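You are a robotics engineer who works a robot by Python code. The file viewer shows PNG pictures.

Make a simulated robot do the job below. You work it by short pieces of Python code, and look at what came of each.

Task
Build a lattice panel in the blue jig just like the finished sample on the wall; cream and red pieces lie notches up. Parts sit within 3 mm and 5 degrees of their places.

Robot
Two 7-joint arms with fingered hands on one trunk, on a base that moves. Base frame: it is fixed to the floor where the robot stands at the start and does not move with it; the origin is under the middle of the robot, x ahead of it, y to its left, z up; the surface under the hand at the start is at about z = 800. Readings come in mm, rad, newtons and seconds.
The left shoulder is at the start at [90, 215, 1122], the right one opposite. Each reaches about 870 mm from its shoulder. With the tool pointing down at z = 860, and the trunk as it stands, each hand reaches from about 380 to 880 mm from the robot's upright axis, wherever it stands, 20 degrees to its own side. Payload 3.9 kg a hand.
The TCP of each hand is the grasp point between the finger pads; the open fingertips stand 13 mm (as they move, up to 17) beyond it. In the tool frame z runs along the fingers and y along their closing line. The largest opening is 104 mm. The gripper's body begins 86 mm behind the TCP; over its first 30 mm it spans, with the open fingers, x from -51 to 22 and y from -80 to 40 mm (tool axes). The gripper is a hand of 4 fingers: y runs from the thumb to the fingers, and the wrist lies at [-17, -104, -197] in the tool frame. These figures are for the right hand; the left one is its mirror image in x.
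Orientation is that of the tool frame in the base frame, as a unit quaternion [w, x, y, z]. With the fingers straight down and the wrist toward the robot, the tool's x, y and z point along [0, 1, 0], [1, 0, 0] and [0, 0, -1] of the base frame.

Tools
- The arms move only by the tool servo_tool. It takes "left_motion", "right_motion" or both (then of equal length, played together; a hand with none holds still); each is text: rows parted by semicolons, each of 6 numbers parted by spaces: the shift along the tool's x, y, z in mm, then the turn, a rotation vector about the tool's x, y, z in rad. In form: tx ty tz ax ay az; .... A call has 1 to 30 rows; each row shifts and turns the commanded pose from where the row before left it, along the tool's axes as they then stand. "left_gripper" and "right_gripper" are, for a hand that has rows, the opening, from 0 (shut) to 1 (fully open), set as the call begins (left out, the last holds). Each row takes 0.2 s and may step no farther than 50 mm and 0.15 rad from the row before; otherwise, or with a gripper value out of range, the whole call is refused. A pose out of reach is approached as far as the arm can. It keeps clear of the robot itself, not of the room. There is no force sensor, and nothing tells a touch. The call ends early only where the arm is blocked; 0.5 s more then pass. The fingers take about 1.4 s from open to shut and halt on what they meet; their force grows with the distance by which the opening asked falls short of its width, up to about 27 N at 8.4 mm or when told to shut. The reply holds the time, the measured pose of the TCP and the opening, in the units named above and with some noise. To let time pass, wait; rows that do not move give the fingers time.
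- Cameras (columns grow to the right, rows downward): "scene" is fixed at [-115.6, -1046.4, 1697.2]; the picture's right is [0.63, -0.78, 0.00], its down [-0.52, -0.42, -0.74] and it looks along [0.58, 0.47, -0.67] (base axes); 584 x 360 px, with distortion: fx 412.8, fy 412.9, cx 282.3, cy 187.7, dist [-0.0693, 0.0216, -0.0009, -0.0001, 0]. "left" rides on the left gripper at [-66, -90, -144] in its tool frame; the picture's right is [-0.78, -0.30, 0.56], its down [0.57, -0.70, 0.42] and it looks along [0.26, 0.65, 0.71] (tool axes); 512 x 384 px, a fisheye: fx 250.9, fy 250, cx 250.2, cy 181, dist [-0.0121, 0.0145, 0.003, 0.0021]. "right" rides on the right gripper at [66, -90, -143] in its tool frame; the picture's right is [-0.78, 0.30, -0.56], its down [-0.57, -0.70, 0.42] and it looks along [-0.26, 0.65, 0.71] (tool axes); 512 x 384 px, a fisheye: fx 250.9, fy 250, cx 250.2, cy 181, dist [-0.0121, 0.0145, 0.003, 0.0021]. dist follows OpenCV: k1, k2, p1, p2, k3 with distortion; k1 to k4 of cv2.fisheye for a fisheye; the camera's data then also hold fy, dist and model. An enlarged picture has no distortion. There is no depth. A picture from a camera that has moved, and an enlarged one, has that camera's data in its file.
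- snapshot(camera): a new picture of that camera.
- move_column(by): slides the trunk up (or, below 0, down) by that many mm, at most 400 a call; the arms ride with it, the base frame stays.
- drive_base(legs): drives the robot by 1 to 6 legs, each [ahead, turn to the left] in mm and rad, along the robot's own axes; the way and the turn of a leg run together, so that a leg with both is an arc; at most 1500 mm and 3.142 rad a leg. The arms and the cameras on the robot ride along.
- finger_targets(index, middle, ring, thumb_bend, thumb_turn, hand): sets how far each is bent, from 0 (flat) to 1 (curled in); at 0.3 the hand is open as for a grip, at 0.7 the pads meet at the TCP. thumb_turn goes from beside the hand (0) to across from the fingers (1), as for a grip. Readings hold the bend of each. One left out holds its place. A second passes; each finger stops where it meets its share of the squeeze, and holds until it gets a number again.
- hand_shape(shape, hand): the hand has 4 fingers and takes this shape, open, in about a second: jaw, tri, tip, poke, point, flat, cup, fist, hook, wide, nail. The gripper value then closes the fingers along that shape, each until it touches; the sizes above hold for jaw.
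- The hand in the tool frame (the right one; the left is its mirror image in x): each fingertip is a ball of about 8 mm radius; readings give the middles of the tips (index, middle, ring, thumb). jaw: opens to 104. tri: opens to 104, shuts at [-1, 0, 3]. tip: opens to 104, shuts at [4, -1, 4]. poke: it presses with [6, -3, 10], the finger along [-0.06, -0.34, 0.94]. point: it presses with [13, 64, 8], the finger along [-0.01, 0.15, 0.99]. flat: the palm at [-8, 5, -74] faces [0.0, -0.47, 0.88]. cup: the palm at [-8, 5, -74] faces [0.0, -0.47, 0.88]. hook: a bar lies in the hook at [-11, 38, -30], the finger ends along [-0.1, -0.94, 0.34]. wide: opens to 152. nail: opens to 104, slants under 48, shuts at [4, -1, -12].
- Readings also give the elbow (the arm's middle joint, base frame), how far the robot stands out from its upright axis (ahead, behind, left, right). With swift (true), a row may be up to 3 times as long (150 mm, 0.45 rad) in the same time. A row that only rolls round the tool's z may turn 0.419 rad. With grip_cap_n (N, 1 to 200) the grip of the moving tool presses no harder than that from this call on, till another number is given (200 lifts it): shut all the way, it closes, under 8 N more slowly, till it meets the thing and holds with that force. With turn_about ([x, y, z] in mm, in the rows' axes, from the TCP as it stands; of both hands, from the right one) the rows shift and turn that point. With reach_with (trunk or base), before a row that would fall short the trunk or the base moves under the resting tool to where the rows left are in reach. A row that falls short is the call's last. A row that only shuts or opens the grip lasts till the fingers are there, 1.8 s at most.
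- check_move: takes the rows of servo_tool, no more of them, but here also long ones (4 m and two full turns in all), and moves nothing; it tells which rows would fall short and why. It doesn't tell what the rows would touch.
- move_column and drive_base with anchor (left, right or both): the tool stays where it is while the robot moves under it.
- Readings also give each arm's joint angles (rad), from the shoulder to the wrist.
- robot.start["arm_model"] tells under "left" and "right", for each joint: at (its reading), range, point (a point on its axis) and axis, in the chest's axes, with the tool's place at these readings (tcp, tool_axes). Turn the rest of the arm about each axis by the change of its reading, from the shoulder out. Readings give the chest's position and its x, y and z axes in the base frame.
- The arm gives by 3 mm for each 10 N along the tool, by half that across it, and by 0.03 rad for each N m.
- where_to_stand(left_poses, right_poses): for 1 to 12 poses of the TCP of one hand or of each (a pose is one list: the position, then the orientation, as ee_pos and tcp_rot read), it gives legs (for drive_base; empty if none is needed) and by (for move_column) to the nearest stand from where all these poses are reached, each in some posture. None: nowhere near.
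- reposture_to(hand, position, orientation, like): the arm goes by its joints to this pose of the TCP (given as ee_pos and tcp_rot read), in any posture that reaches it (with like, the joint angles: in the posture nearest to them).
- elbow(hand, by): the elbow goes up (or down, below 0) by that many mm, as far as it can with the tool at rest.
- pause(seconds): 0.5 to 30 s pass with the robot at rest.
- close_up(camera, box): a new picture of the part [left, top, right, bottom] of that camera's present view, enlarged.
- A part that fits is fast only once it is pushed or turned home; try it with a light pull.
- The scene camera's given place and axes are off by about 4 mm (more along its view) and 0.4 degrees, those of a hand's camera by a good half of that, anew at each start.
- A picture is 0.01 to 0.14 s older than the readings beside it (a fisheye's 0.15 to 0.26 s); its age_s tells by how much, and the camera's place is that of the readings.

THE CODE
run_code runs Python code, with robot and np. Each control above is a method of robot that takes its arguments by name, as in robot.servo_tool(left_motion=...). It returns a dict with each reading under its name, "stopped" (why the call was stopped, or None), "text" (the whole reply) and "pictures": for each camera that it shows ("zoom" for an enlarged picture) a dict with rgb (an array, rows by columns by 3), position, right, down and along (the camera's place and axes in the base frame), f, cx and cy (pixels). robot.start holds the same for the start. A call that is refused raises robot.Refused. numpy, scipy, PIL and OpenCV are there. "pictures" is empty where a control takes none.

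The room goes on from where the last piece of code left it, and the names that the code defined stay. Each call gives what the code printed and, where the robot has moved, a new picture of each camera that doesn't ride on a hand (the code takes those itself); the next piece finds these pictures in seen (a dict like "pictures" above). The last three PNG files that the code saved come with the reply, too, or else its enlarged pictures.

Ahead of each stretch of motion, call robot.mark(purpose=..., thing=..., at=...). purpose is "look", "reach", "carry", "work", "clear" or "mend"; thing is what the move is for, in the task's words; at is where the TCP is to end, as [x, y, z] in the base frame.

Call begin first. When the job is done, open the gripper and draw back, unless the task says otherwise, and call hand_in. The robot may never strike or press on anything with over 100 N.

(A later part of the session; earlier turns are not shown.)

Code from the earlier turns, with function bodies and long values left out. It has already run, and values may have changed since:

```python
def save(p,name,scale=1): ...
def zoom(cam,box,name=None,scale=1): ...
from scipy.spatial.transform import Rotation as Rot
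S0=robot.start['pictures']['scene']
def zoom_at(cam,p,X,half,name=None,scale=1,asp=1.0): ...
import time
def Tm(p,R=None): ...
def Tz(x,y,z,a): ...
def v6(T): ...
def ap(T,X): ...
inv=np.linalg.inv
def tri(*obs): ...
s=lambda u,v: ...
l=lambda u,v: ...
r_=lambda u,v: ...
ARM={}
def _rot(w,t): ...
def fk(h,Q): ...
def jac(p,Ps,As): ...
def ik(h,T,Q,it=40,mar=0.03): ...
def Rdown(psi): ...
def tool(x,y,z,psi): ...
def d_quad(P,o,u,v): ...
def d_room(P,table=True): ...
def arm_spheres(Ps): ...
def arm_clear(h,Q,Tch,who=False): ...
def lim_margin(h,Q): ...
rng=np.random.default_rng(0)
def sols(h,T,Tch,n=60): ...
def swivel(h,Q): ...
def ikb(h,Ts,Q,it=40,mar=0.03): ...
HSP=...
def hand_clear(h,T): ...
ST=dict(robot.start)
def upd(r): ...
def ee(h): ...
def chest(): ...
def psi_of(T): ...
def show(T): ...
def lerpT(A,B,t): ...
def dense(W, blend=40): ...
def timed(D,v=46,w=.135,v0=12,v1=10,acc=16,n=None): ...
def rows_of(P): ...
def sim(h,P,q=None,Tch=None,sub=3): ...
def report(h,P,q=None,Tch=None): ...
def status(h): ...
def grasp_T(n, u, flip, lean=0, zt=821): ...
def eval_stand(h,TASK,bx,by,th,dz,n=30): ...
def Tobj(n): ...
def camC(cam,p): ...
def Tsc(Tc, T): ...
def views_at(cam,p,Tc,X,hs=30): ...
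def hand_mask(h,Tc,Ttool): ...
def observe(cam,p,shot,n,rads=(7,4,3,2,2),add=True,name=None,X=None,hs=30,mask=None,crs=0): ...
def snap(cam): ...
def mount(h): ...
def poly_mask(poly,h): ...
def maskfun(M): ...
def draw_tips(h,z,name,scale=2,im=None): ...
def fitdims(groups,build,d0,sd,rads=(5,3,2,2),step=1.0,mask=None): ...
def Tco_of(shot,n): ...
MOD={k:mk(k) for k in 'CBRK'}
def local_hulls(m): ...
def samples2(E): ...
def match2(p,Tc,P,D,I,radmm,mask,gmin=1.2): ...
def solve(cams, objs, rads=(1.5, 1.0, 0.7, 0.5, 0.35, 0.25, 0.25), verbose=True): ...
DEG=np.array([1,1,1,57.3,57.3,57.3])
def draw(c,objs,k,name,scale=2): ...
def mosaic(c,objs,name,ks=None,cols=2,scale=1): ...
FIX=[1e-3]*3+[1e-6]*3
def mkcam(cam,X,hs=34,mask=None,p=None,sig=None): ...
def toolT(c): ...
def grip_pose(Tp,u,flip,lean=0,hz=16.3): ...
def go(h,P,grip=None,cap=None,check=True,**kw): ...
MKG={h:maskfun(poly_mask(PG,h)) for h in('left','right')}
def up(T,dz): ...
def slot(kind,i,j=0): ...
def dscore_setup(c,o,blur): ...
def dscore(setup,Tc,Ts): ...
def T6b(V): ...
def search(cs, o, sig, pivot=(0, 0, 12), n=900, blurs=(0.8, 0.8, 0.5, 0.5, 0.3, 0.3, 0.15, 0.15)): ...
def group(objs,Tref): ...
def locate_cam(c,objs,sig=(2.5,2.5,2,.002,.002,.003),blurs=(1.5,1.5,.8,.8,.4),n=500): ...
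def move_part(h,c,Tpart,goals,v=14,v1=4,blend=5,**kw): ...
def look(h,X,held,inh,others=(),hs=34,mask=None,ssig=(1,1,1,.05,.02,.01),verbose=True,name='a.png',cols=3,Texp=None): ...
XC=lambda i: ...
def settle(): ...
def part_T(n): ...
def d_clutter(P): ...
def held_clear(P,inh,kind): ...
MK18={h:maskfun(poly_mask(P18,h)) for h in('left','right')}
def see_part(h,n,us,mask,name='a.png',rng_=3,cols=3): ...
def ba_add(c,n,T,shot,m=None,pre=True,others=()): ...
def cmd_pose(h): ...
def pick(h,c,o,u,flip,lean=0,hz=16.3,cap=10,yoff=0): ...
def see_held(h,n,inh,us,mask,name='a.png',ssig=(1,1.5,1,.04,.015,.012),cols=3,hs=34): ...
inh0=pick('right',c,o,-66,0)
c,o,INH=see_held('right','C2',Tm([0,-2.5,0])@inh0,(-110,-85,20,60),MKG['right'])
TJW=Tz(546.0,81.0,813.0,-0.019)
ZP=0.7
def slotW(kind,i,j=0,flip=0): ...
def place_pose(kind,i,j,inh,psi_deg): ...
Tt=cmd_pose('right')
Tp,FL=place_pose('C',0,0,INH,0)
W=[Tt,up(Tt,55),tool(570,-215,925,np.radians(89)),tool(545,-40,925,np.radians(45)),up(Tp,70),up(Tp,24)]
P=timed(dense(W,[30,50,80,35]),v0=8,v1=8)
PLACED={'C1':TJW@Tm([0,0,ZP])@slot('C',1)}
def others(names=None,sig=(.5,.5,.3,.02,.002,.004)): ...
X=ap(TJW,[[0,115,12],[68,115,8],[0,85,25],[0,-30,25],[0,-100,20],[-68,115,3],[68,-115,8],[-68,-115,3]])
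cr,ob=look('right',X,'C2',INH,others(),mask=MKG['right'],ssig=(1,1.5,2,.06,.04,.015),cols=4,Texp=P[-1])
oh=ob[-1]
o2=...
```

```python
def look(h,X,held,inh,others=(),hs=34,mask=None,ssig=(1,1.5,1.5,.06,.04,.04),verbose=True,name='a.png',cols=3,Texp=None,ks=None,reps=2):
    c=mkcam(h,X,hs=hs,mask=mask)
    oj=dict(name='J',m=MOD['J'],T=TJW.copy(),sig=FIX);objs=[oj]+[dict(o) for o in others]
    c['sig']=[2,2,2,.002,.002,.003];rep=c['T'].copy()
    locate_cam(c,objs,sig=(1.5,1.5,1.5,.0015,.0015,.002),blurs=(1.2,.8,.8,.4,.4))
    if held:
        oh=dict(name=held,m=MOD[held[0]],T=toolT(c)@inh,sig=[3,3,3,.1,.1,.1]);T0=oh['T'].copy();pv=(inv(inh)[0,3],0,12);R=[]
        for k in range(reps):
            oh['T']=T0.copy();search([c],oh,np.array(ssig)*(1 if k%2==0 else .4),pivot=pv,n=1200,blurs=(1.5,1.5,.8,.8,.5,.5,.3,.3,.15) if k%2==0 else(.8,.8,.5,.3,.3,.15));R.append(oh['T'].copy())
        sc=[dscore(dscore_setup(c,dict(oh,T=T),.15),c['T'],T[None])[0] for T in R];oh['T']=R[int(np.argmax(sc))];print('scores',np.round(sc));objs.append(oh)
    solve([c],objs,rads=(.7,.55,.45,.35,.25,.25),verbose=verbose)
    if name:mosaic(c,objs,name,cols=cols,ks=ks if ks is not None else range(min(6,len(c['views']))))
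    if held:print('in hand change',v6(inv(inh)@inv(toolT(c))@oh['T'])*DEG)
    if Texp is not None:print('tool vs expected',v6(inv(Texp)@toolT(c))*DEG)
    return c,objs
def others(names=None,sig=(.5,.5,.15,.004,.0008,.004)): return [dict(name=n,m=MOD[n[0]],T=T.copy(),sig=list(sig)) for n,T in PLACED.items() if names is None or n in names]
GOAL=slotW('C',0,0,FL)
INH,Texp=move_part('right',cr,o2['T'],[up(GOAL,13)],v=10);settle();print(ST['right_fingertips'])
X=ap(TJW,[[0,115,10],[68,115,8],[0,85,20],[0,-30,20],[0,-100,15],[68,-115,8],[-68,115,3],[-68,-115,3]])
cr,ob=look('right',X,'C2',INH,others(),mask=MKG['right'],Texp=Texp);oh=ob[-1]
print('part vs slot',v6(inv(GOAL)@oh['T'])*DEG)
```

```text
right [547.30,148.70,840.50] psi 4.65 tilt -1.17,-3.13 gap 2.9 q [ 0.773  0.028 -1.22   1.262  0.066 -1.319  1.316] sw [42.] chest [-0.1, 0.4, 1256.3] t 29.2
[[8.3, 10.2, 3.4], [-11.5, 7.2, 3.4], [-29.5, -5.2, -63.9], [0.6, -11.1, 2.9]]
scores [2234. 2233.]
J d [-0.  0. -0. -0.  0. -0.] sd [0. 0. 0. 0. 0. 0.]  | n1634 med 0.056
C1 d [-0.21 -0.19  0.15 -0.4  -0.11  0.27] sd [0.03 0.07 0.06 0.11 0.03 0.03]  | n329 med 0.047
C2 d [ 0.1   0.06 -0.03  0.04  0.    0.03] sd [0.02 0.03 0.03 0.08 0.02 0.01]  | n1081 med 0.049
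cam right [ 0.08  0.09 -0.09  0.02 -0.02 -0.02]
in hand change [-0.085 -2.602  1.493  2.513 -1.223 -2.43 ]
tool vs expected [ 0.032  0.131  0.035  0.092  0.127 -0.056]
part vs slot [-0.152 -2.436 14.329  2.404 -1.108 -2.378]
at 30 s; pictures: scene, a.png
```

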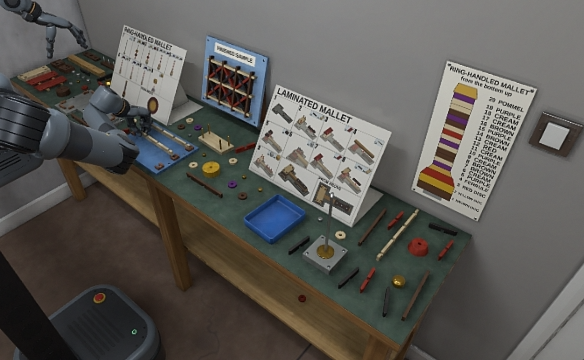

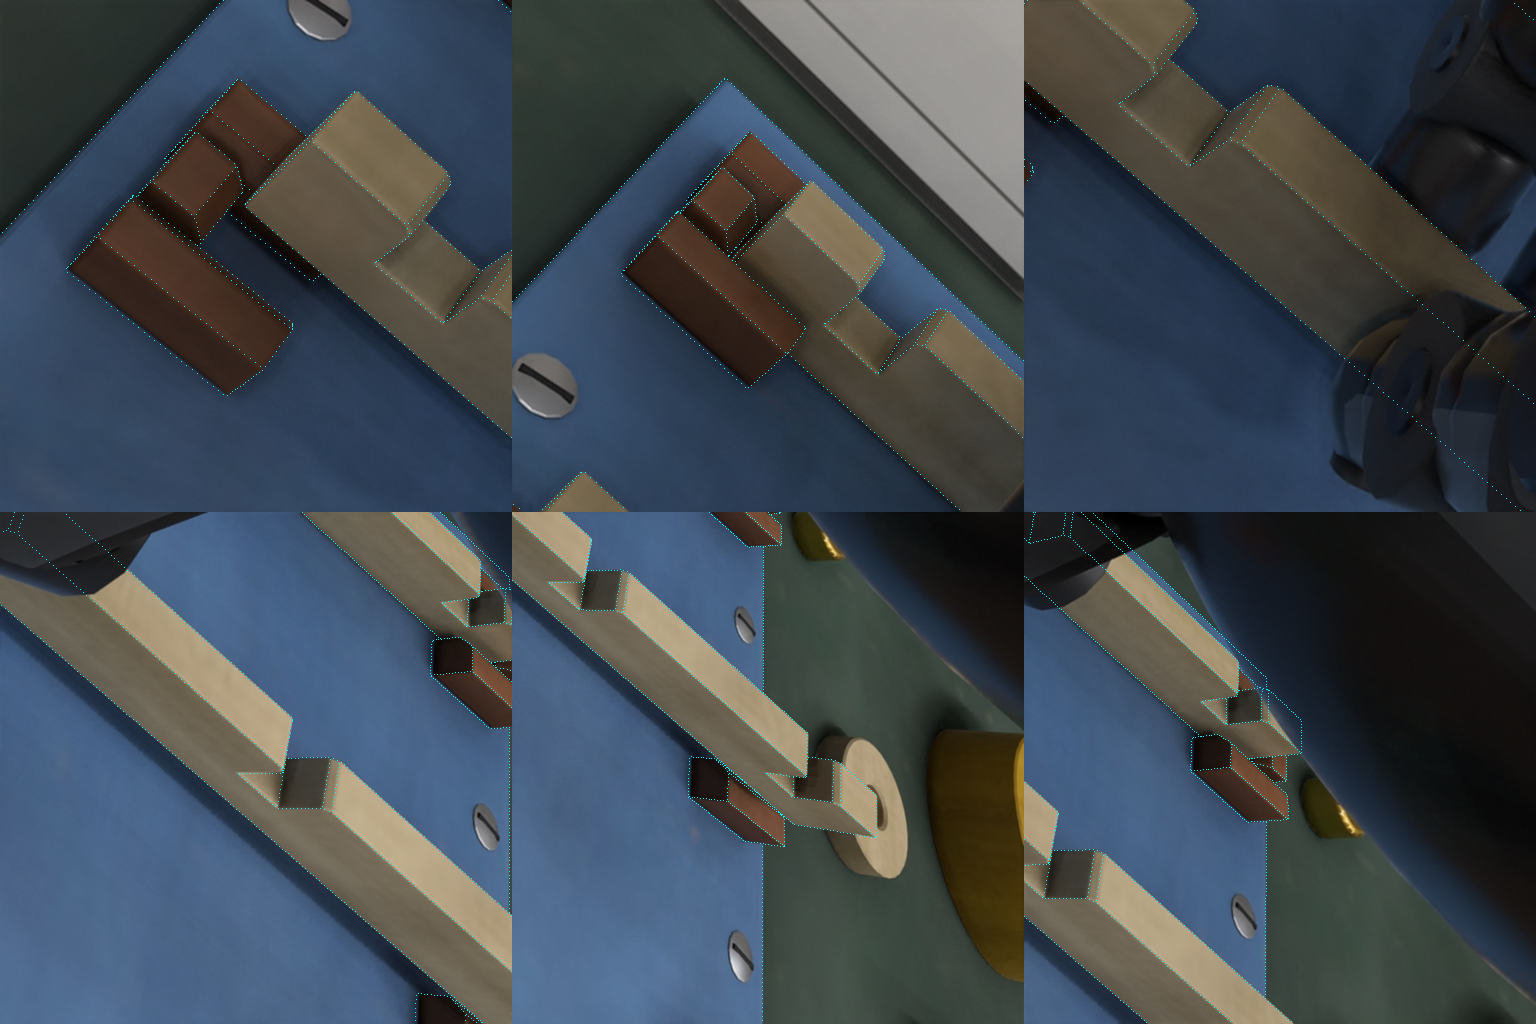

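```python
INH=inv(toolT(cr))@oh['T']
upd(robot.pause(seconds=1.0));print(ST['right_fingertips'],ST['right_finger_gap'],ST['right_bend'],ST['clock'])
cr,ob=look('right',X,'C2',INH,others(),mask=MKG['right'],Texp=Texp,name=None);oh=ob[-1]
print('part vs slot',v6(inv(GOAL)@oh['T'])*DEG)
z=zoom('right',[215,190,300,275]);draw_tips('right',z,'c.png')
z=zoom_at('scene',S0,[546,147,850],22,'b.png',2,1.62)
z=zoom_at('left',snap('left'),[546,147,850],30,'a.png',2)
```

```text
[[8.3, 10.2, 3.4], [-11.5, 7.2, 3.4], [-29.5, -5.2, -63.9], [-0.2, -10.5, 3.7]] 2.5 [0.69, 0.7, 1.0, 0.7, 1.0] 30.7
scores [2185. 2186.]
J d [-0.  0. -0. -0.  0. -0.] sd [0. 0. 0. 0. 0. 0.]  | n1663 med 0.058
C1 d [-0.22 -0.19  0.16 -0.41 -0.11  0.27] sd [0.03 0.07 0.06 0.11 0.03 0.03]  | n326 med 0.046
C2 d [ 0.11  0.02 -0.02  0.04  0.02  0.02] sd [0.02 0.03 0.03 0.08 0.02 0.01]  | n1080 med 0.047
cam right [ 0.13  0.07 -0.1   0.01 -0.03 -0.  ]
in hand change [ 0.192  0.731 -0.208  0.332  0.148  0.549]
tool vs expected [ 0.097  0.008  0.     0.113  0.166 -0.028]
part vs slot [ 0.009 -1.875 14.141  2.71  -0.942 -1.852]
at 31 s; pictures: scene, c.png, b.png, a.png
```

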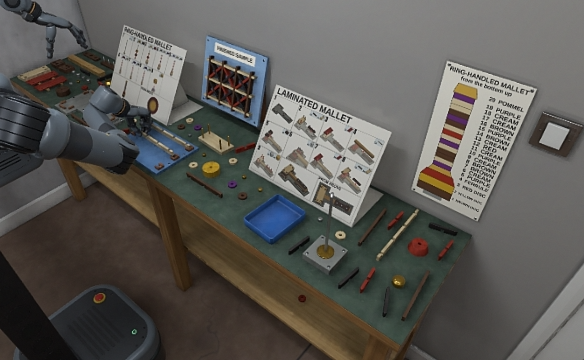

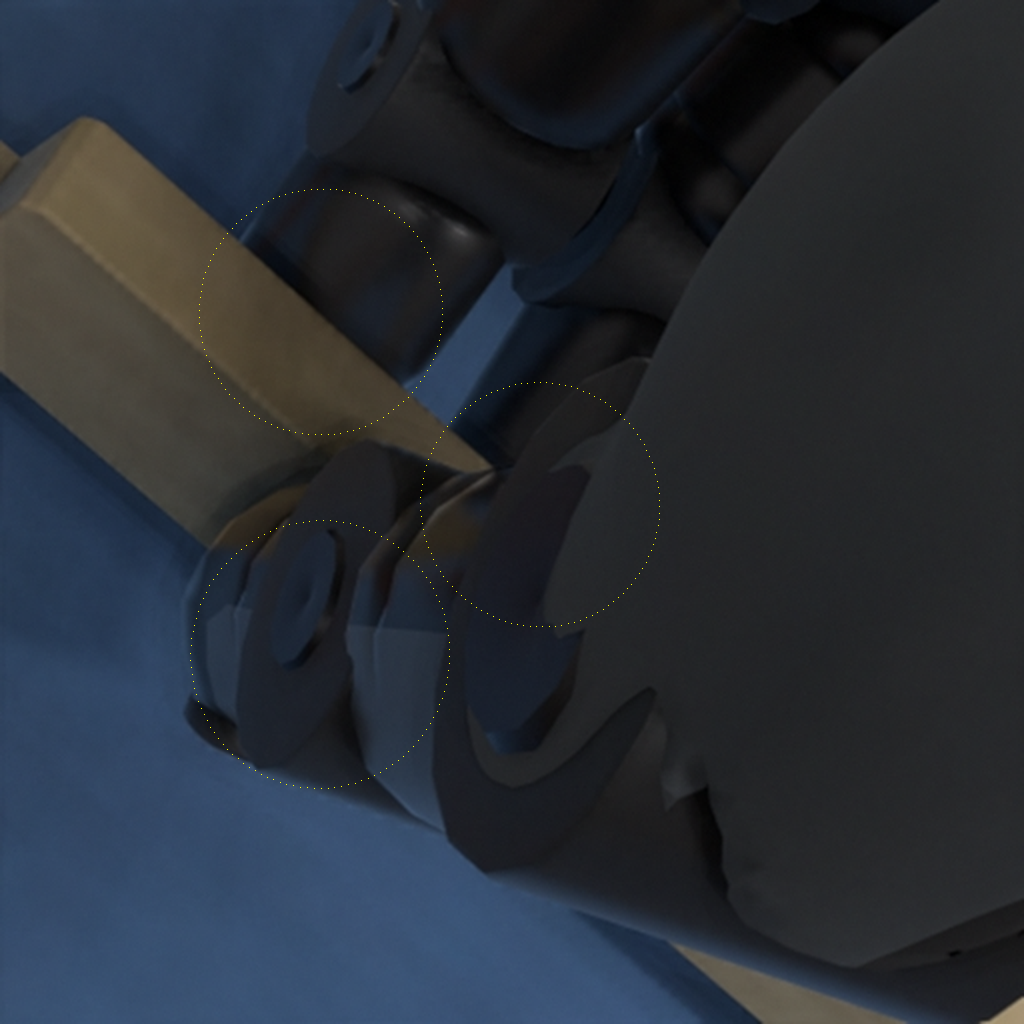

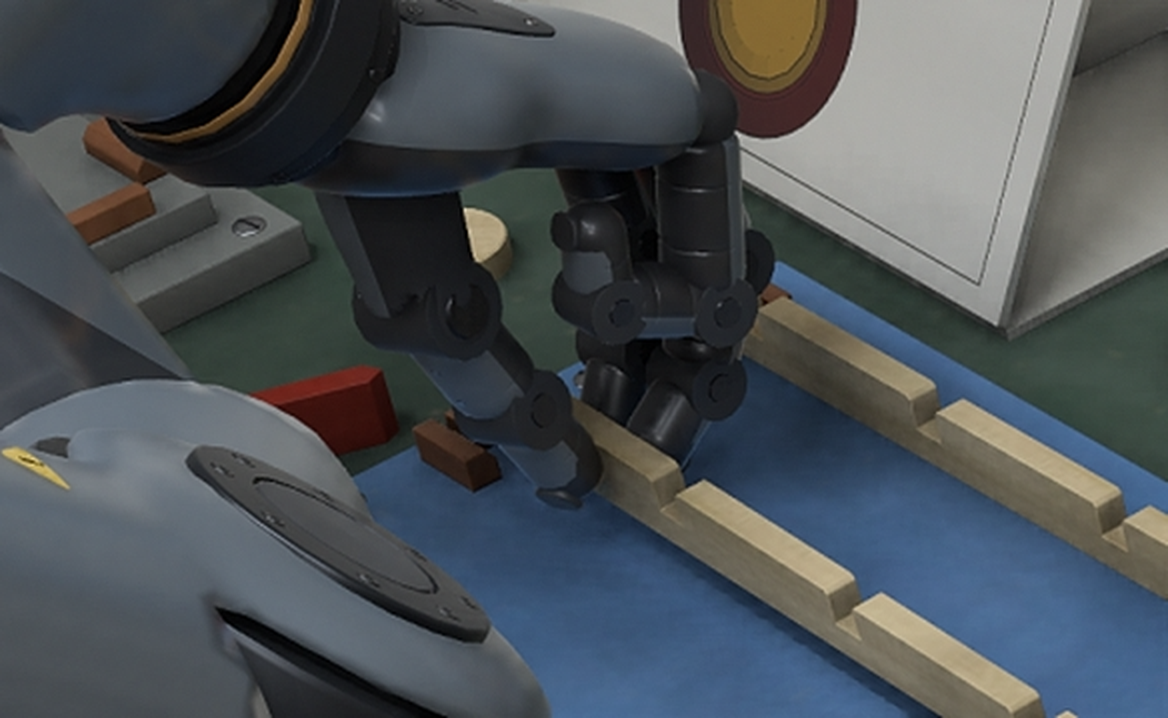

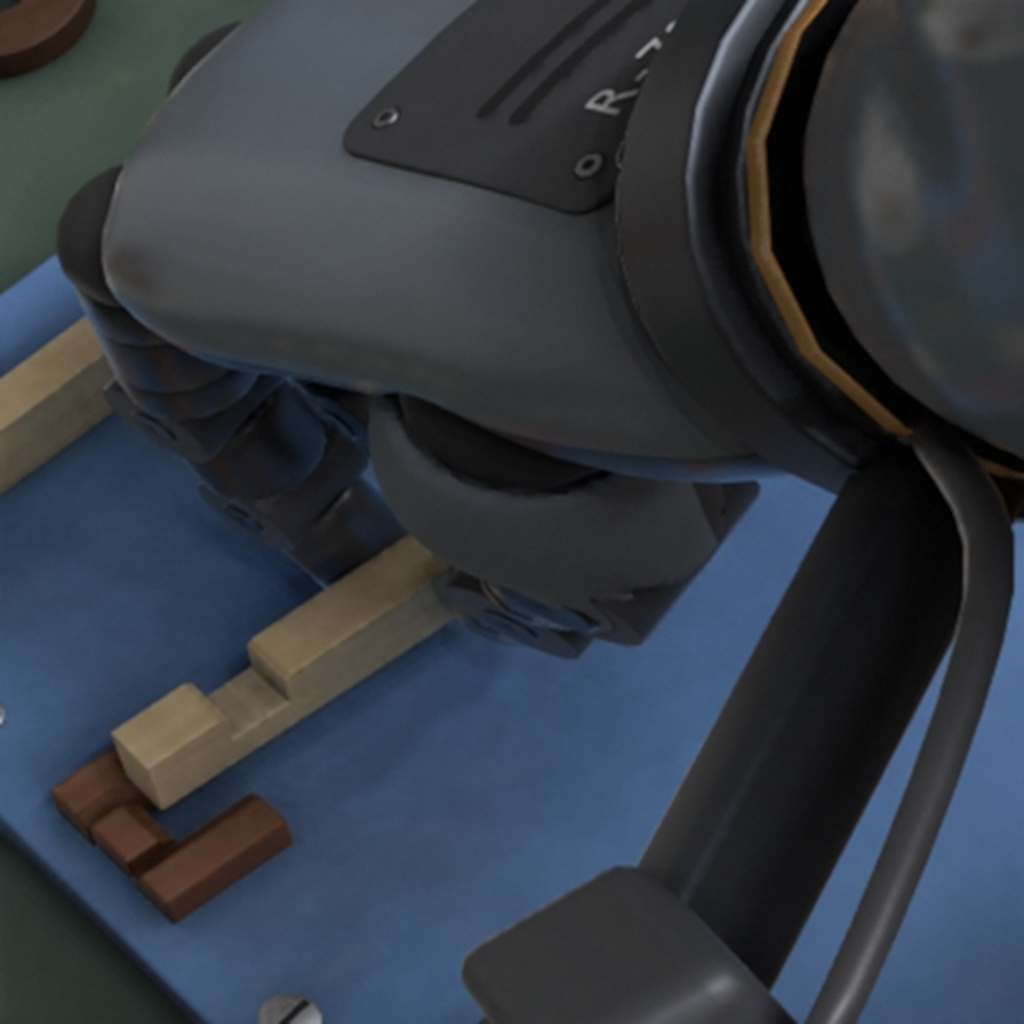

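```python
INH,Texp=move_part('right',cr,oh['T'],[up(GOAL,11),up(GOAL,5)],v=6,v1=4,blend=1.5);settle();print(ST['right_fingertips'])
cr,ob=look('right',X,'C2',INH,others(),mask=MKG['right'],Texp=Texp);oh=ob[-1]
print('part vs slot',v6(inv(GOAL)@oh['T'])*DEG)
```

```text
right [546.80,147.00,832.80] psi 6.54 tilt 1.51,-2.27 gap 2.5 q [ 0.787  0.037 -1.218  1.248  0.136 -1.281  1.279] sw [43.] chest [-0.2, 0.4, 1256.3] t 31.8
[[8.3, 10.2, 3.4], [-11.5, 7.2, 3.4], [-29.5, -5.2, -63.9], [-0.2, -10.5, 3.7]]
scores [2249. 2249.]
J d [-0.  0. -0. -0.  0. -0.] sd [0. 0. 0. 0. 0. 0.]  | n1483 med 0.053
C1 d [-0.21 -0.19  0.17 -0.38 -0.07  0.26] sd [0.03 0.12 0.12 0.14 0.04 0.04]  | n210 med 0.043
C2 d [ 0.07  0.   -0.04  0.05 -0.01  0.01] sd [0.02 0.03 0.03 0.08 0.02 0.01]  | n1061 med 0.045
cam right [ 0.02  0.08 -0.03  0.01 -0.   -0.  ]
in hand change [-0.11   0.133 -0.016  0.098  0.054  0.038]
tool vs expected [ 0.179 -0.455  0.304  0.083 -0.44  -0.003]
part vs slot [-0.104 -0.34   5.202  0.074 -0.393  0.049]
at 32 s; pictures: scene, a.png
```

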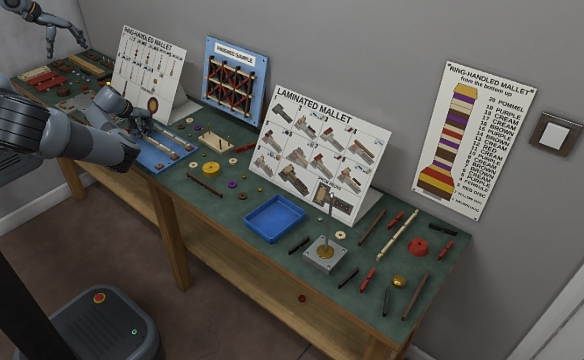

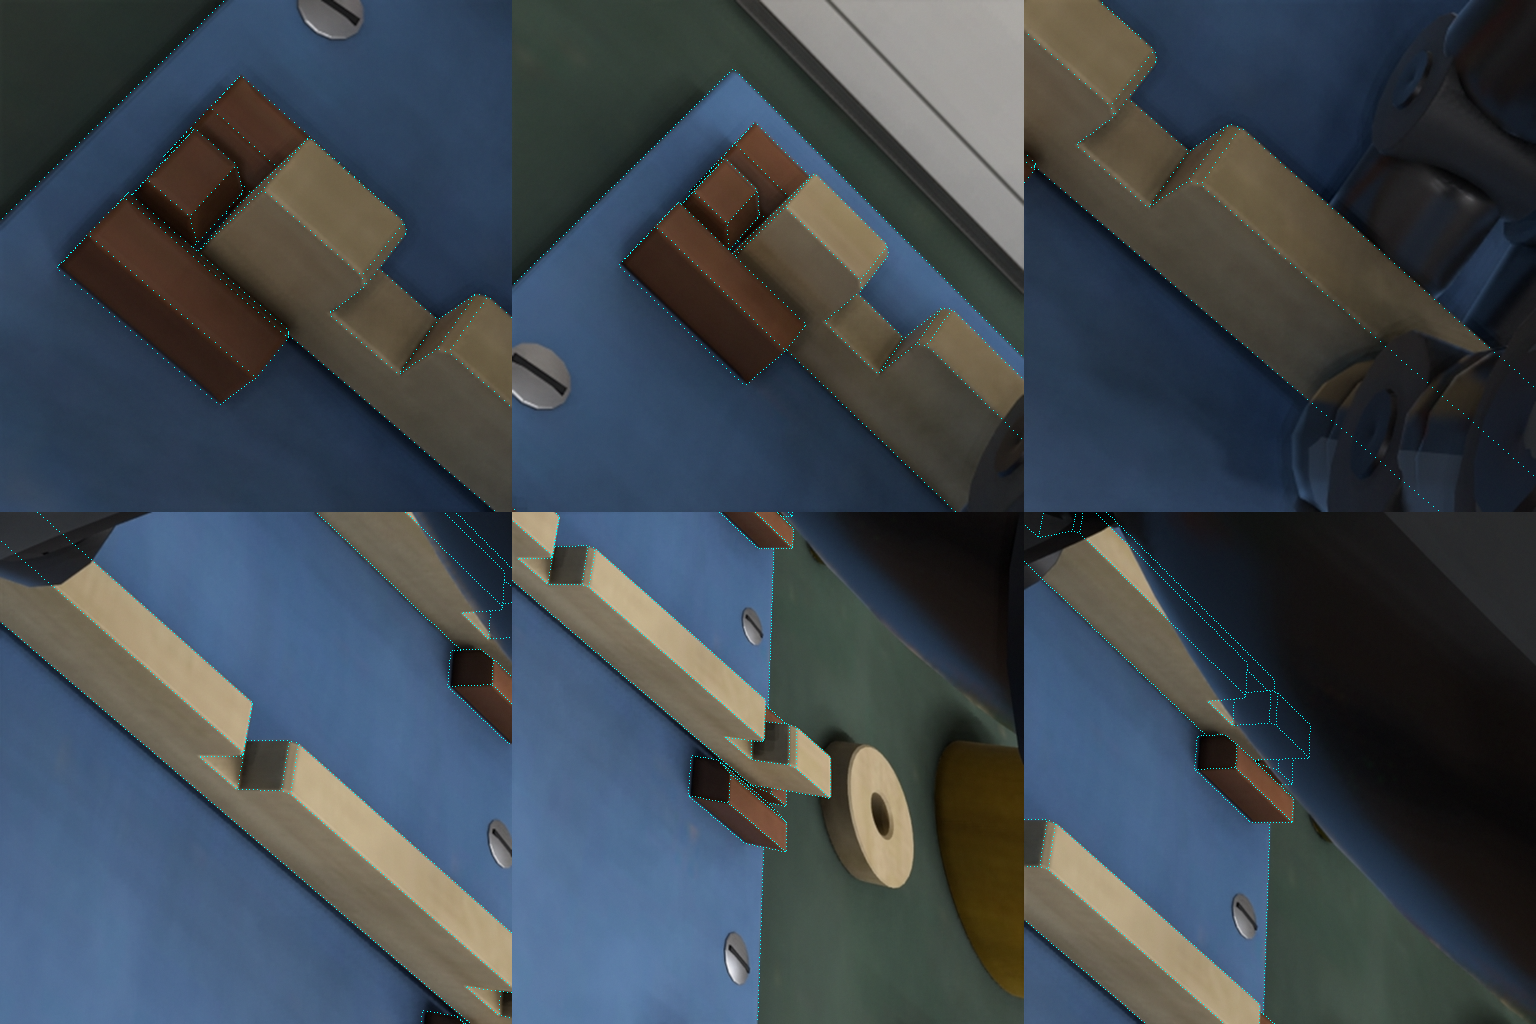

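```python
INH,Texp=move_part('right',cr,oh['T'],[up(GOAL,0)],v=4,v1=3);settle()
cr,ob=look('right',X,'C2',INH,others(),mask=MKG['right'],Texp=Texp,name=None,reps=1,ssig=(.5,.5,.5,.02,.01,.01));oh=ob[-1]
e=v6(inv(GOAL)@oh['T'])*DEG;print('part vs slot',e)
if abs(e[2])<0.8:
    robot.mark(purpose='clear',thing='second cream rail',at=[float(v) for v in up(toolT(cr),60)[:3,3]])
    upd(robot.servo_tool(right_motion='0 0 0 0 0 0',right_gripper=0.18));status('right');print(ST['right_fingertips'])
    PLACED['C2']=GOAL.copy()
    cr,ob=look('right',X,None,None,others(sig=(.6,.6,.4,.02,.002,.005)),mask=MK18['right'])
```

```text
right [548.50,147.80,829.10] psi 6.46 tilt 1.62,-1.45 gap 2.5 q [ 0.78   0.038 -1.218  1.241  0.133 -1.262  1.285] sw [43.] chest [-0.1, 0.6, 1256.3] t 33.1
scores [2157.]
J d [-0.  0. -0. -0.  0. -0.] sd [0. 0. 0. 0. 0. 0.]  | n1395 med 0.049
C1 d [-0.33 -0.12  0.19 -0.28 -0.03  0.21] sd [0.03 0.13 0.12 0.14 0.04 0.05]  | n203 med 0.043
C2 d [ 0.05 -0.07  0.03 -0.07  0.04  0.04] sd [0.02 0.03 0.04 0.08 0.02 0.01]  | n1025 med 0.038
cam right [ 0.01  0.11 -0.03  0.01  0.   -0.01]
in hand change [ 0.246  0.229  0.175  0.099 -0.183  0.159]
tool vs expected [ 0.172  0.124 -0.574 -0.086  0.339 -0.001]
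part vs slot [-0.05   0.346  0.338  0.14   0.165  0.153]
right [548.60,147.70,829.30] psi 6.39 tilt 1.39,-1.55 gap 20.0 q [ 0.78   0.038 -1.218  1.241  0.133 -1.262  1.285] sw [43.] chest [-0.1, 0.4, 1256.3] t 34.9
[[8.4, 17.3, 4.6], [-10.6, 17.0, 4.1], [-30.6, -6.7, -55.4], [-0.2, -18.2, 3.0]]
J d [-0.  0. -0. -0.  0. -0.] sd [0. 0. 0. 0. 0. 0.]  | n1409 med 0.051
C1 d [-0.16 -0.04  0.3  -0.57 -0.25  0.42] sd [0.03 0.19 0.19 0.17 0.07 0.07]  | n205 med 0.031
C2 d [0.   0.44 0.15 0.32 0.08 0.11] sd [0.02 0.03 0.04 0.08 0.02 0.01]  | n1048 med 0.039
cam right [ 0.18 -0.03  0.02  0.01 -0.03 -0.03]
at 35 s; pictures: scene, a.png
```

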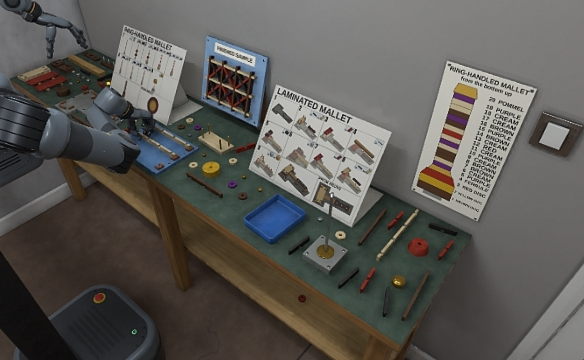

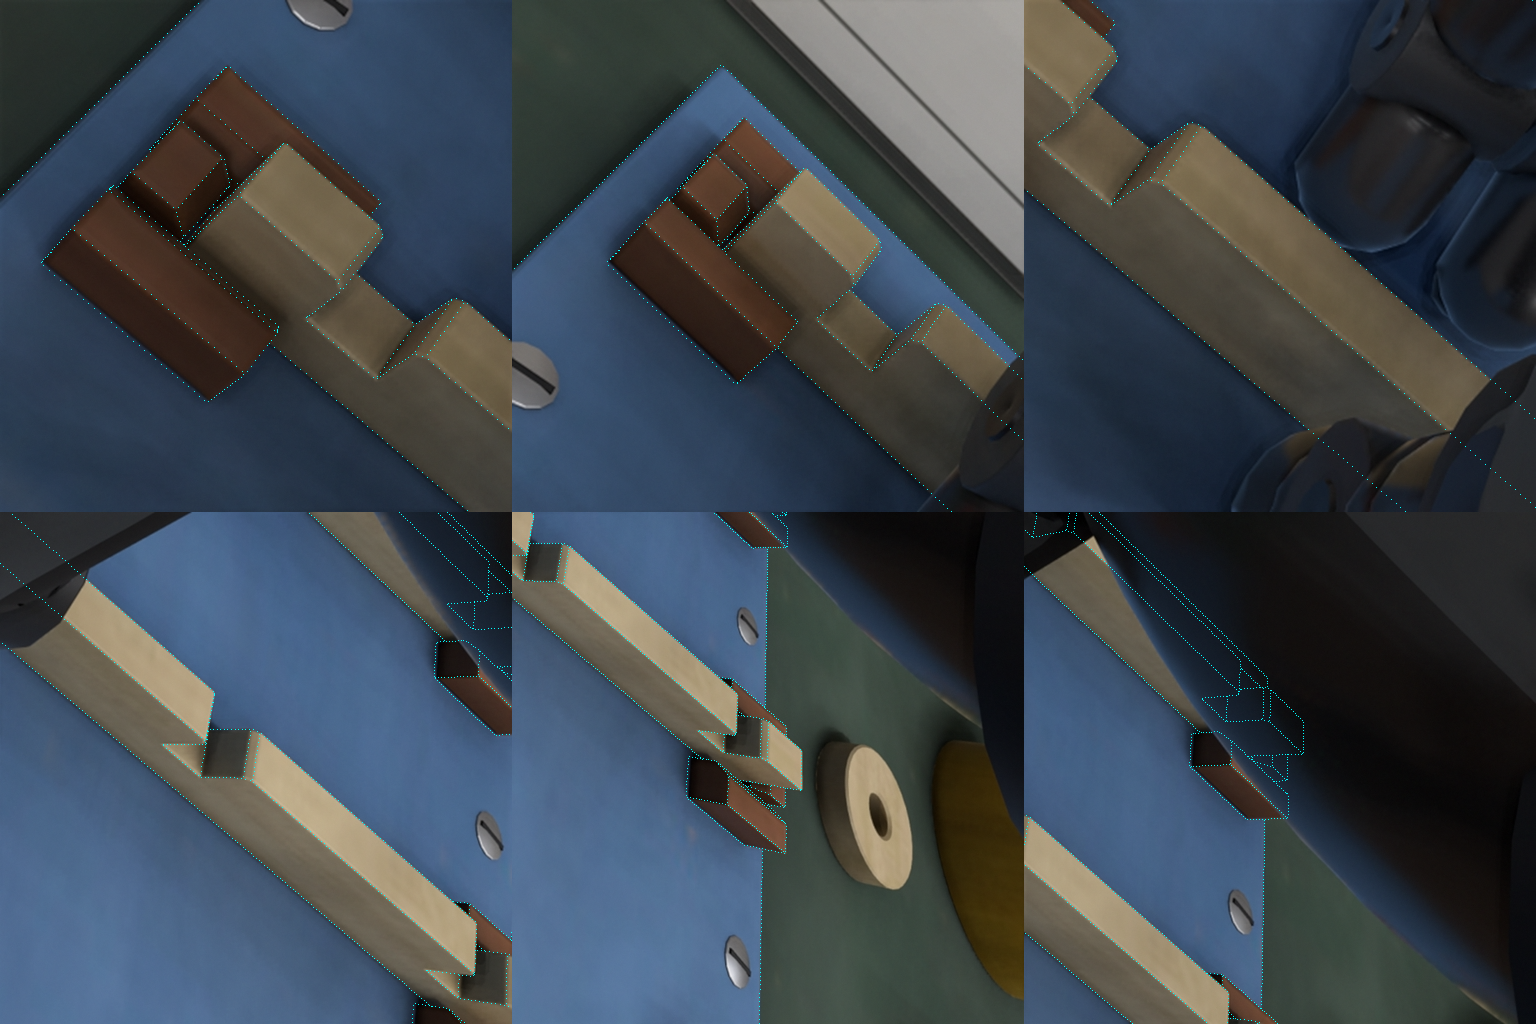

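```python
ZP=0.8
PLACED['C2']=ob[2]['T'].copy()
lib=r'''
from scipy.interpolate import BSpline
def p6(T,psi0=None):
    ps=psi_of(T)
    if psi0 is not None:ps=psi0+(ps-psi0+np.pi)%(2*np.pi)-np.pi
    for _ in range(4):
        e=Rot.from_matrix(Rdown(ps).T@T[:3,:3]).as_rotvec();ps-=e[2]
    e=Rot.from_matrix(Rdown(ps).T@T[:3,:3]).as_rotvec();return np.r_[T[:3,3],ps,e[:2]]
def T_p6(V):
    V=np.asarray(V);sh=V.shape[:-1];V=V.reshape(-1,6);c,s=np.cos(V[:,3]),np.sin(V[:,3]);z=np.zeros(len(V))
    R=np.stack([np.stack([-s,c,z],1),np.stack([c,s,z],1),np.stack([z,z,z-1],1)],1)@Rot.from_rotvec(np.c_[V[:,4:],z]).as_matrix()
    T=np.tile(np.eye(4),(len(V),1,1));T[:,:3,:3]=R;T[:,:3,3]=V[:,:3];return T.reshape(sh+(4,4))
def basis(nc,n):
    kn=np.r_[[0]*3,np.linspace(0,1,nc-2),[1]*3];return BSpline(kn,np.eye(nc),3)(np.linspace(0,1,n))
def other_arm(h,Tch,q=None):
    o='left' if h=='right' else 'right';q=np.array(ST[o+'_joint angles']) if q is None else q;p,R,Ps,As=fk(o,q);C,rs=arm_spheres(Ps)
    H=HSP[:,:3]*([1,1,1] if o=='right' else[-1,1,1]);H=np.r_[H,[[0,60,0],[0,-60,0]]]
    return ap(Tch,np.r_[C[0][3:],H@R[0].T+p[0]]),np.r_[rs[3:],HSP[:,3],30,20]
def roll(h,V,q0,Tch,held=None,oth=None,ends=None):
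    # V: (B,n,6) path samples. returns cost parts
    B,n,_=V.shape;T=T_p6(V);Tl=inv(Tch)@T;Q=np.tile(q0,(B,1));QQ=[];ER=[];A=ARM[h];lo,hi=A['lim'][:,0],A['lim'][:,1]
    for k in range(n):
        for it in range(2):
            p,R,Ps,As=fk(h,Q);M=Tl[:,k,:3,:3]@R.transpose(0,2,1);e=np.c_[(Tl[:,k,:3,3]-p)/300,.5*np.stack([M[:,2,1]-M[:,1,2],M[:,0,2]-M[:,2,0],M[:,1,0]-M[:,0,1]],1)]
            J=jac(p,Ps,As);d=(J.transpose(0,2,1)@np.linalg.solve(J@J.transpose(0,2,1)+5e-4*np.eye(6),e[...,None]))[...,0]
            Q=np.clip(Q+d*np.minimum(1,.5/(np.abs(d).max(1)+1e-9))[:,None],lo-.3,hi+.3)
        QQ.append(Q);ER.append(np.abs(e).max(1))
    QQ=np.stack(QQ,1);ER=np.stack(ER,1);Qf=QQ.reshape(-1,7);p,R,Ps,As=fk(h,Qf);C,rs=arm_spheres(Ps);Cw=ap(Tch,C)
    out=dict(Q=QQ,err=ER)
    out['arm']=np.min([(v-rs).min(1) for v in d_room(Cw).values()],0).reshape(B,n)
    H=HSP[:,:3]*([1,1,1] if h=='right' else[-1,1,1]);Hw=np.einsum('bnij,kj->bnki',T[...,:3,:3],H)+T[...,None,:3,3]
    out['hand']=np.min([(v-HSP[:,3]).min(-1) for v in d_room(Hw,False).values()],0)
    Ht=np.einsum('bnij,kj->bnki',T[...,:3,:3],np.r_[H[[0,1,2,3,4,8,9]],[[0,0,4]]])+T[...,None,:3,3]
    out['clut']=np.min([(v-np.r_[HSP[[0,1,2,3,4,8,9],3],16]).min(-1) for v in d_clutter(Ht).values()],0)
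    low=T[...,2,3]-14
    if held is not None:
        Xw=np.einsum('bnij,kj->bnki',T[...,:3,:3],held)+T[...,None,:3,3];out['held']=np.min([v.min(-1)-5 for v in{**d_room(Xw,False),**d_clutter(Xw)}.values()],0);low=np.minimum(low,Xw[...,2].min(-1))
    out['low']=low
    Hl=ap(inv(Tch),Hw).reshape(B*n,-1,3);S=np.concatenate([C[:,5:],Hl],1);rr=np.r_[rs[5:],HSP[:,3]]
    out['self']=(np.sqrt(S[...,0]**2+(np.abs(S[...,1])-70).clip(0)**2+(np.abs(S[...,2]+40)-150).clip(0)**2)-125-rr).min(1).reshape(B,n)
    if oth is not None:
        Sw=np.concatenate([Cw[:,4::2],Hw.reshape(B*n,-1,3)[:,[0,6,12,15,17,18]]],1);r2=np.r_[rs[4::2],HSP[[0,6,12,15,17,18],3]+10]
        out['self']=np.minimum(out['self'],(np.linalg.norm(Sw[:,:,None]-oth[0][None,None,::2],axis=-1)-r2[:,None]-oth[1][None,::2]).min((1,2)).reshape(B,n))
    mg=np.minimum(QQ-lo,hi-QQ);mg[...,3]=np.minimum(QQ[...,3]-.42,(hi[3]-QQ[...,3])*1.5);out['lim']=mg.min(-1);out['jl']=mg.argmin(-1)
    out['sw']=np.degrees(swivel(h,QQ[:,-1]));return out
def plan(h,A,B,q0=None,Tch=None,held=None,oth=None,upA=55,upB=55,tail=None,psiB=None,nv=3,pop=140,gen=22,init=None,swt=55,verbose=True,zsafe=858,sww=.0006,tiltw=6):
    # B-spline from pose A to pose B (then straight on to tail, only checked). returns dict
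    q0=np.array(ST[h+'_joint angles']) if q0 is None else q0;Tch=chest() if Tch is None else Tch
    a=p6(A);b=p6(B,psiB if psiB is not None else a[3]);ez=np.eye(6)[2];n=40;Bs=basis(nv+6,n)
    tl=np.zeros((0,6)) if tail is None else np.linspace(b,p6(tail,b[3]),4)[1:]
    def paths(X):
        K=len(X);rep=lambda v:np.tile(v,(K,1,1));Cp=np.concatenate([rep(a),rep(a+ez*upA*.45),rep(a+ez*upA),X.reshape(K,nv,6),rep(b+ez*upB),rep(b+ez*upB*.45),rep(b)],1)
        return Cp,np.concatenate([np.einsum('nc,kcd->knd',Bs,Cp),np.tile(tl,(K,1,1))],1)
    def cost(X):
        Cp,V=paths(X);o=roll(h,V,q0,Tch,held,oth);dA=np.linalg.norm(V[...,:2]-a[:2],axis=-1);dB=np.linalg.norm(V[...,:2]-b[:2],axis=-1)
        def pen(v,m,s):
            need=np.minimum(m,np.minimum(v[:,:1]+.35*dA,v[:,-1:]+.35*dB)) if s else m
            x=np.clip((need-v)/m,0,None);return (x**2).max(1)+(x**2).mean(1)*3
        dV=np.diff(V[:,:n],axis=1);L=np.maximum(np.linalg.norm(dV[...,:3],axis=-1)/46,np.linalg.norm(dV[...,3:],axis=-1)/.135).sum(1)
        dq=np.linalg.norm(np.diff(o['Q'],axis=1),axis=-1).sum(1);d2=np.diff(Cp[:,2:-2],2,axis=1)*[1,1,1,250,250,250]
        c=L*.25+dq*.5+np.linalg.norm(d2,axis=-1).sum(1)/500+tiltw*(V[...,4:]**2).sum(-1).mean(1)+30*pen(o['arm'],45,0)+30*pen(o['hand'],40,1)+20*pen(o['clut'],25,1)+20*pen(o['self'],40,0)+14*pen(o['lim'],.25,0)+300*np.clip(o['err']-.03,0,None).max(1)+sww*(o['sw']-swt)**2
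        need=np.minimum(zsafe,np.minimum(o['low'][:,:1]+2.5*dA,o['low'][:,-1:]+2.5*dB));c+=(np.clip(need-o['low'],0,None)**2).max(1)/10
        if held is not None:c+=30*pen(o['held'],30,1)
        return c,o,Cp,V
    t=(np.arange(nv)+1)/(nv+1);mu=(a+ez*upA)*(1-t[:,None])+(b+ez*upB)*t[:,None];mu[:,2]=np.maximum(mu[:,2],905);mu=mu.ravel() if init is None else np.array(init,float).ravel()
    sd=np.tile([70,70,60,.5,.18,.18],nv)*(1 if init is None else .4);C=np.diag(sd**2);best=(1e18,mu)
    for g in range(gen):
        X=rng.multivariate_normal(mu,C,pop);X[0]=mu;X[1]=best[1];c=cost(X)[0];k=np.argsort(c)[:pop//7]
        if c[k[0]]<best[0]:best=(c[k[0]],X[k[0]].copy())
        w=np.log(len(k)+.5)-np.log(np.arange(len(k))+1);w/=w.sum();d=X[k]-mu;mu=w@X[k];Cn=(d*w[:,None]).T@d;C=.5*C+.35*Cn+.15*np.diag(np.diag(Cn))
    c,o,Cp,V=cost(best[1][None]);o={k:v[0] for k,v in o.items()}
    D=list(T_p6(basis(nv+6,260)@Cp[0]));P=timed(D,v0=8,v1=8)
    s=f"cost {c[0]:.1f} rows {len(P)-1} arm {o['arm'].min():.0f} hand {o['hand'].min():.0f} clut {o['clut'].min():.0f} self {o['self'].min():.0f}"+(f" held {o['held'].min():.0f}" if held is not None else '')+f" lim {o['lim'].min():.2f}(j{o['jl'][o['lim'].argmin()]+1}) err {o['err'].max():.3f} sw {o['sw']:.0f} zmax {V[0,:,2].max():.0f} tilt {np.degrees(np.abs(V[0,:,4:]).max()):.0f}"
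    if verbose:print(s)
    return dict(cost=c[0],P=P,D=D,q=o['Q'][-1],qB=o['Q'][n-1],X=best[1],s=s,o=o,V=V[0])
def held_pts(kind,inh):
    L=np.abs(MOD[kind][0][...,0]).max();return ap(inh,[[u,0,2] for u in np.linspace(-L,L,9 if kind in'CB' else 3)])
'''
open('lib8.py','w').write(lib);exec(lib)
t0=time.time()
Tch=Tz(160,-340,1257,np.radians(36));oth=other_arm('right',Tch)
Tg=grip_pose(part_T('C3'),-15,0);inh=inv(Tg)@part_T('C3');Tp,_=place_pose('C',-1,0,inh,0)
Q=sols('right',Tg,Tch,200);print(len(Q));sw=np.degrees(swivel('right',Q));cl=arm_clear('right',Q,Tch);lm=lim_margin('right',Q)
for i in np.argsort(sw)[::6]:print(round(sw[i]),round(cl[i]),round(lm[i],2),Q[i])
k=np.argmax(np.minimum(cl/40,lm/.3)*((sw>0)&(sw<130)))
pl=plan('right',Tg,up(Tp,22),Q[k],Tch,held_pts('C',inh),oth,tail=Tp);print(pl['X'].reshape(-1,6),time.time()-t0)
```

```text
116
-171 71 0.21 [ 0.387  1.492 -2.353  0.772  0.817  1.438  0.297]
-163 71 0.04 [ 0.471  1.463 -2.53   0.786  0.921  1.463  0.266]
-163 71 0.03 [ 0.473  1.463 -2.533  0.787  0.923  1.464  0.265]
-160 71 0.04 [ 0.304  1.457 -1.736  0.489 -2.822 -1.465 -2.46 ]
-157 71 0.09 [ 0.329  1.447 -1.805  0.477 -2.774 -1.474 -2.469]
-154 71 0.15 [ 0.359  1.434 -1.896  0.46  -2.709 -1.487 -2.48 ]
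-150 71 0.21 [ 0.382  1.422 -1.976  0.446 -2.65  -1.498 -2.489]
-94 48 0.08 [ 0.478  1.086  2.486  0.368 -0.905 -1.784 -2.529]
-63 29 0.03 [0.481 0.955 2.536 0.796 2.154 1.896 0.249]
-63 29 0.03 [0.481 0.955 2.536 0.796 2.154 1.896 0.249]
18 -22 0.11 [-0.085  0.833  1.069  0.809  0.997 -1.892 -2.07 ]
42 4 0.22 [-0.229  0.899  0.853  0.84   1.314 -1.787 -2.006]
59 24 0.3 [-0.314  0.968  0.702  0.843  1.524 -1.703 -1.99 ]
65 26 0.29 [-0.245  1.046  0.591  0.329 -1.595  1.676  0.724]
78 44 0.4 [-0.385  1.057  0.532  0.833  1.746 -1.612 -1.998]
83 39 0.32 [-0.311  1.151  0.013  0.357 -0.969  1.578  0.709]
96 50 0.37 [-0.335  1.224 -0.301  0.405 -0.633  1.52   0.684]
116 71 0.55 [-0.434  1.268  0.111  0.773  2.219 -1.456 -2.09 ]
135 71 0.54 [-0.26   1.421 -1.044  0.579  0.064  1.408  0.554]
156 71 0.09 [-0.226  1.458 -0.585  0.664  2.77  -1.39  -2.264]
cost 154.9 rows 38 arm 39 hand 39 clut 4 self 70 held 13 lim -0.30(j1) err 0.047 sw 43 zmax 1121 tilt 14
[[ 696.371 -925.258 1262.702    3.187    0.208   -0.014]
 [ 468.752 -456.436  800.99     0.888    0.299    0.222]
 [ 698.416 -209.372  996.673    0.35     0.057    0.163]] 8.197754621505737
at 35 s; pictures: none, as the robot has not moved
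```

```python
import os;print(os.cpu_count())
def posture(h,T,Tch,sw0=55,like=None):
    L=ARM[h]['lim'];Q0=np.array(ST['right_joint angles'] if like is None else like)+rng.normal(0,.45,(80,7));Q,ok=ik(h,inv(Tch)@T,np.clip(Q0,L[:,0],L[:,1]));Q=Q[ok]
    if not len(Q):return None
    ref=np.array(ST['right_joint angles'] if like is None else like)
    Q=Q[(np.sign(Q[:,5])==np.sign(ref[5]))&(Q[:,3]>.4)]
    if not len(Q):return None
    return Q[np.argmin(np.abs(np.degrees(swivel(h,Q))-sw0)+200*np.clip(.2-lim_margin(h,Q),0,None))]
t0=time.time()
for st in[(160,-340,36,160),(110,-340,36,80),(110,-330,30,160),(60,-340,36,80),(160,-340,36,260)]:
    Tch=Tz(st[0],st[1],1097+st[3],np.radians(st[2]));oth=other_arm('right',Tch);print(st)
    A=tool(512,45,835,np.radians(89));q0=posture('right',A,Tch,60)
    if q0 is None:print('no posture');continue
    for n,u,fl,le in(('C3',-15,0,0),('B3',-30,1,0)):
        Tg=grip_pose(part_T(n),u,fl,le)
        pl=plan('right',A,up(Tg,35),q0,Tch,None,oth,tail=Tg,psiB=psi_of(Tg),gen=18,init=[[640,-250,930,1.5 if fl==0 else .3,0,0],[660,-500,980,1.5 if fl==0 else -.9,0,0],[660,-760,980,1.5 if fl==0 else -1.4,0,0]]);print('    ',n,pl['q'],np.round(pl['X'].reshape(-1,6)[:,:4],1).tolist())
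print(time.time()-t0)
```

```text
2
(160, -340, 36, 160)
cost 14.3 rows 25 arm 70 hand 39 clut 4 self 185 lim 0.20(j4) err 0.013 sw 144 zmax 930 tilt 8
     C3 [-0.194  1.46  -1.231  0.621  0.2    1.395  0.513] [[640.5, -268.6, 871.4, 1.4], [639.2, -538.1, 918.6, 1.7], [639.9, -756.0, 937.5, 1.7]]
cost 12.0 rows 33 arm 71 hand 38 clut 20 self 78 lim 0.24(j1) err 0.030 sw 57 zmax 1068 tilt 21
     B3 [-0.811  0.242  0.832  1.716  0.136 -1.169  1.321] [[689.8, -187.0, 1023.6, 0.4], [734.4, -498.0, 1086.0, -0.3], [713.7, -847.0, 1036.9, -0.7]]
(110, -340, 36, 80)
cost 13.3 rows 25 arm 32 hand 40 clut 4 self 208 lim 0.23(j6) err 0.024 sw 93 zmax 954 tilt 9
     C3 [-0.32   1.292  0.366  0.73   1.967 -1.655 -1.947] [[599.7, -241.1, 972.1, 2.0], [659.4, -512.4, 933.9, 2.0], [634.2, -736.3, 944.5, 2.0]]
cost 10.0 rows 30 arm 45 hand 40 clut 20 self 116 lim 0.25(j6) err 0.019 sw 57 zmax 1051 tilt 7
     B3 [-0.819  0.404  0.894  1.808  0.257 -1.382  1.323] [[695.2, -250.0, 1046.1, 0.6], [727.3, -503.2, 1061.0, -0.1], [681.9, -739.4, 996.8, -0.8]]
(110, -330, 30, 160)
cost 63.2 rows 26 arm 45 hand 40 clut 4 self 184 lim -0.08(j4) err 0.100 sw 83 zmax 961 tilt 11
     C3 [ 0.     1.17   0.166  0.636  1.797 -1.636 -2.007] [[617.9, -231.9, 952.8, 1.8], [652.8, -492.0, 961.7, 2.0], [646.1, -751.5, 962.5, 2.0]]
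cost 9.9 rows 29 arm 46 hand 40 clut 20 self 144 lim 0.25(j4) err 0.009 sw 68 zmax 939 tilt 14
     B3 [-0.802  0.586  0.573  1.629  0.251 -1.193  1.561] [[617.1, -184.4, 862.8, 0.7], [658.3, -445.5, 907.5, -0.1], [653.2, -728.0, 954.1, -0.9]]
(60, -340, 36, 80)
cost 50.1 rows 26 arm 36 hand 54 clut 4 self 212 lim -0.07(j4) err 0.062 sw 78 zmax 993 tilt 6
     C3 [-0.25   1.268  0.484  0.77   1.819 -1.738 -1.846] [[633.4, -265.8, 952.9, 1.2], [647.4, -538.9, 1013.9, 1.2], [638.7, -781.1, 949.8, 1.7]]
cost 9.5 rows 29 arm 45 hand 42 clut 20 self 147 lim 0.27(j4) err 0.020 sw 60 zmax 1023 tilt 8
     B3 [-0.791  0.571  0.814  1.696  0.313 -1.388  1.42 ] [[660.5, -266.4, 1032.3, 0.6], [679.1, -520.4, 1021.1, -0.2], [638.0, -746.1, 975.8, -0.8]]
(160, -340, 36, 260)
cost 96.3 rows 25 arm 62 hand 35 clut 4 self 159 lim -0.22(j4) err 0.094 sw 77 zmax 958 tilt 9
     C3 [ 0.155  1.044 -2.782  0.329  1.512  1.564  0.354] [[626.8, -248.1, 933.7, 1.3], [663.2, -560.1, 968.2, 1.7], [655.3, -797.1, 938.5, 1.3]]
cost 10.8 rows 31 arm 54 hand 43 clut 20 self 81 lim 0.26(j1) err 0.019 sw 61 zmax 991 tilt 25
     B3 [-0.724  0.29   0.681  1.393  0.035 -0.929  1.476] [[661.5, -202.3, 927.0, 0.9], [707.7, -475.2, 1009.4, -0.1], [654.9, -758.5, 968.6, -0.9]]
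58.067121505737305
at 35 s; pictures: none, as the robot has not moved
```

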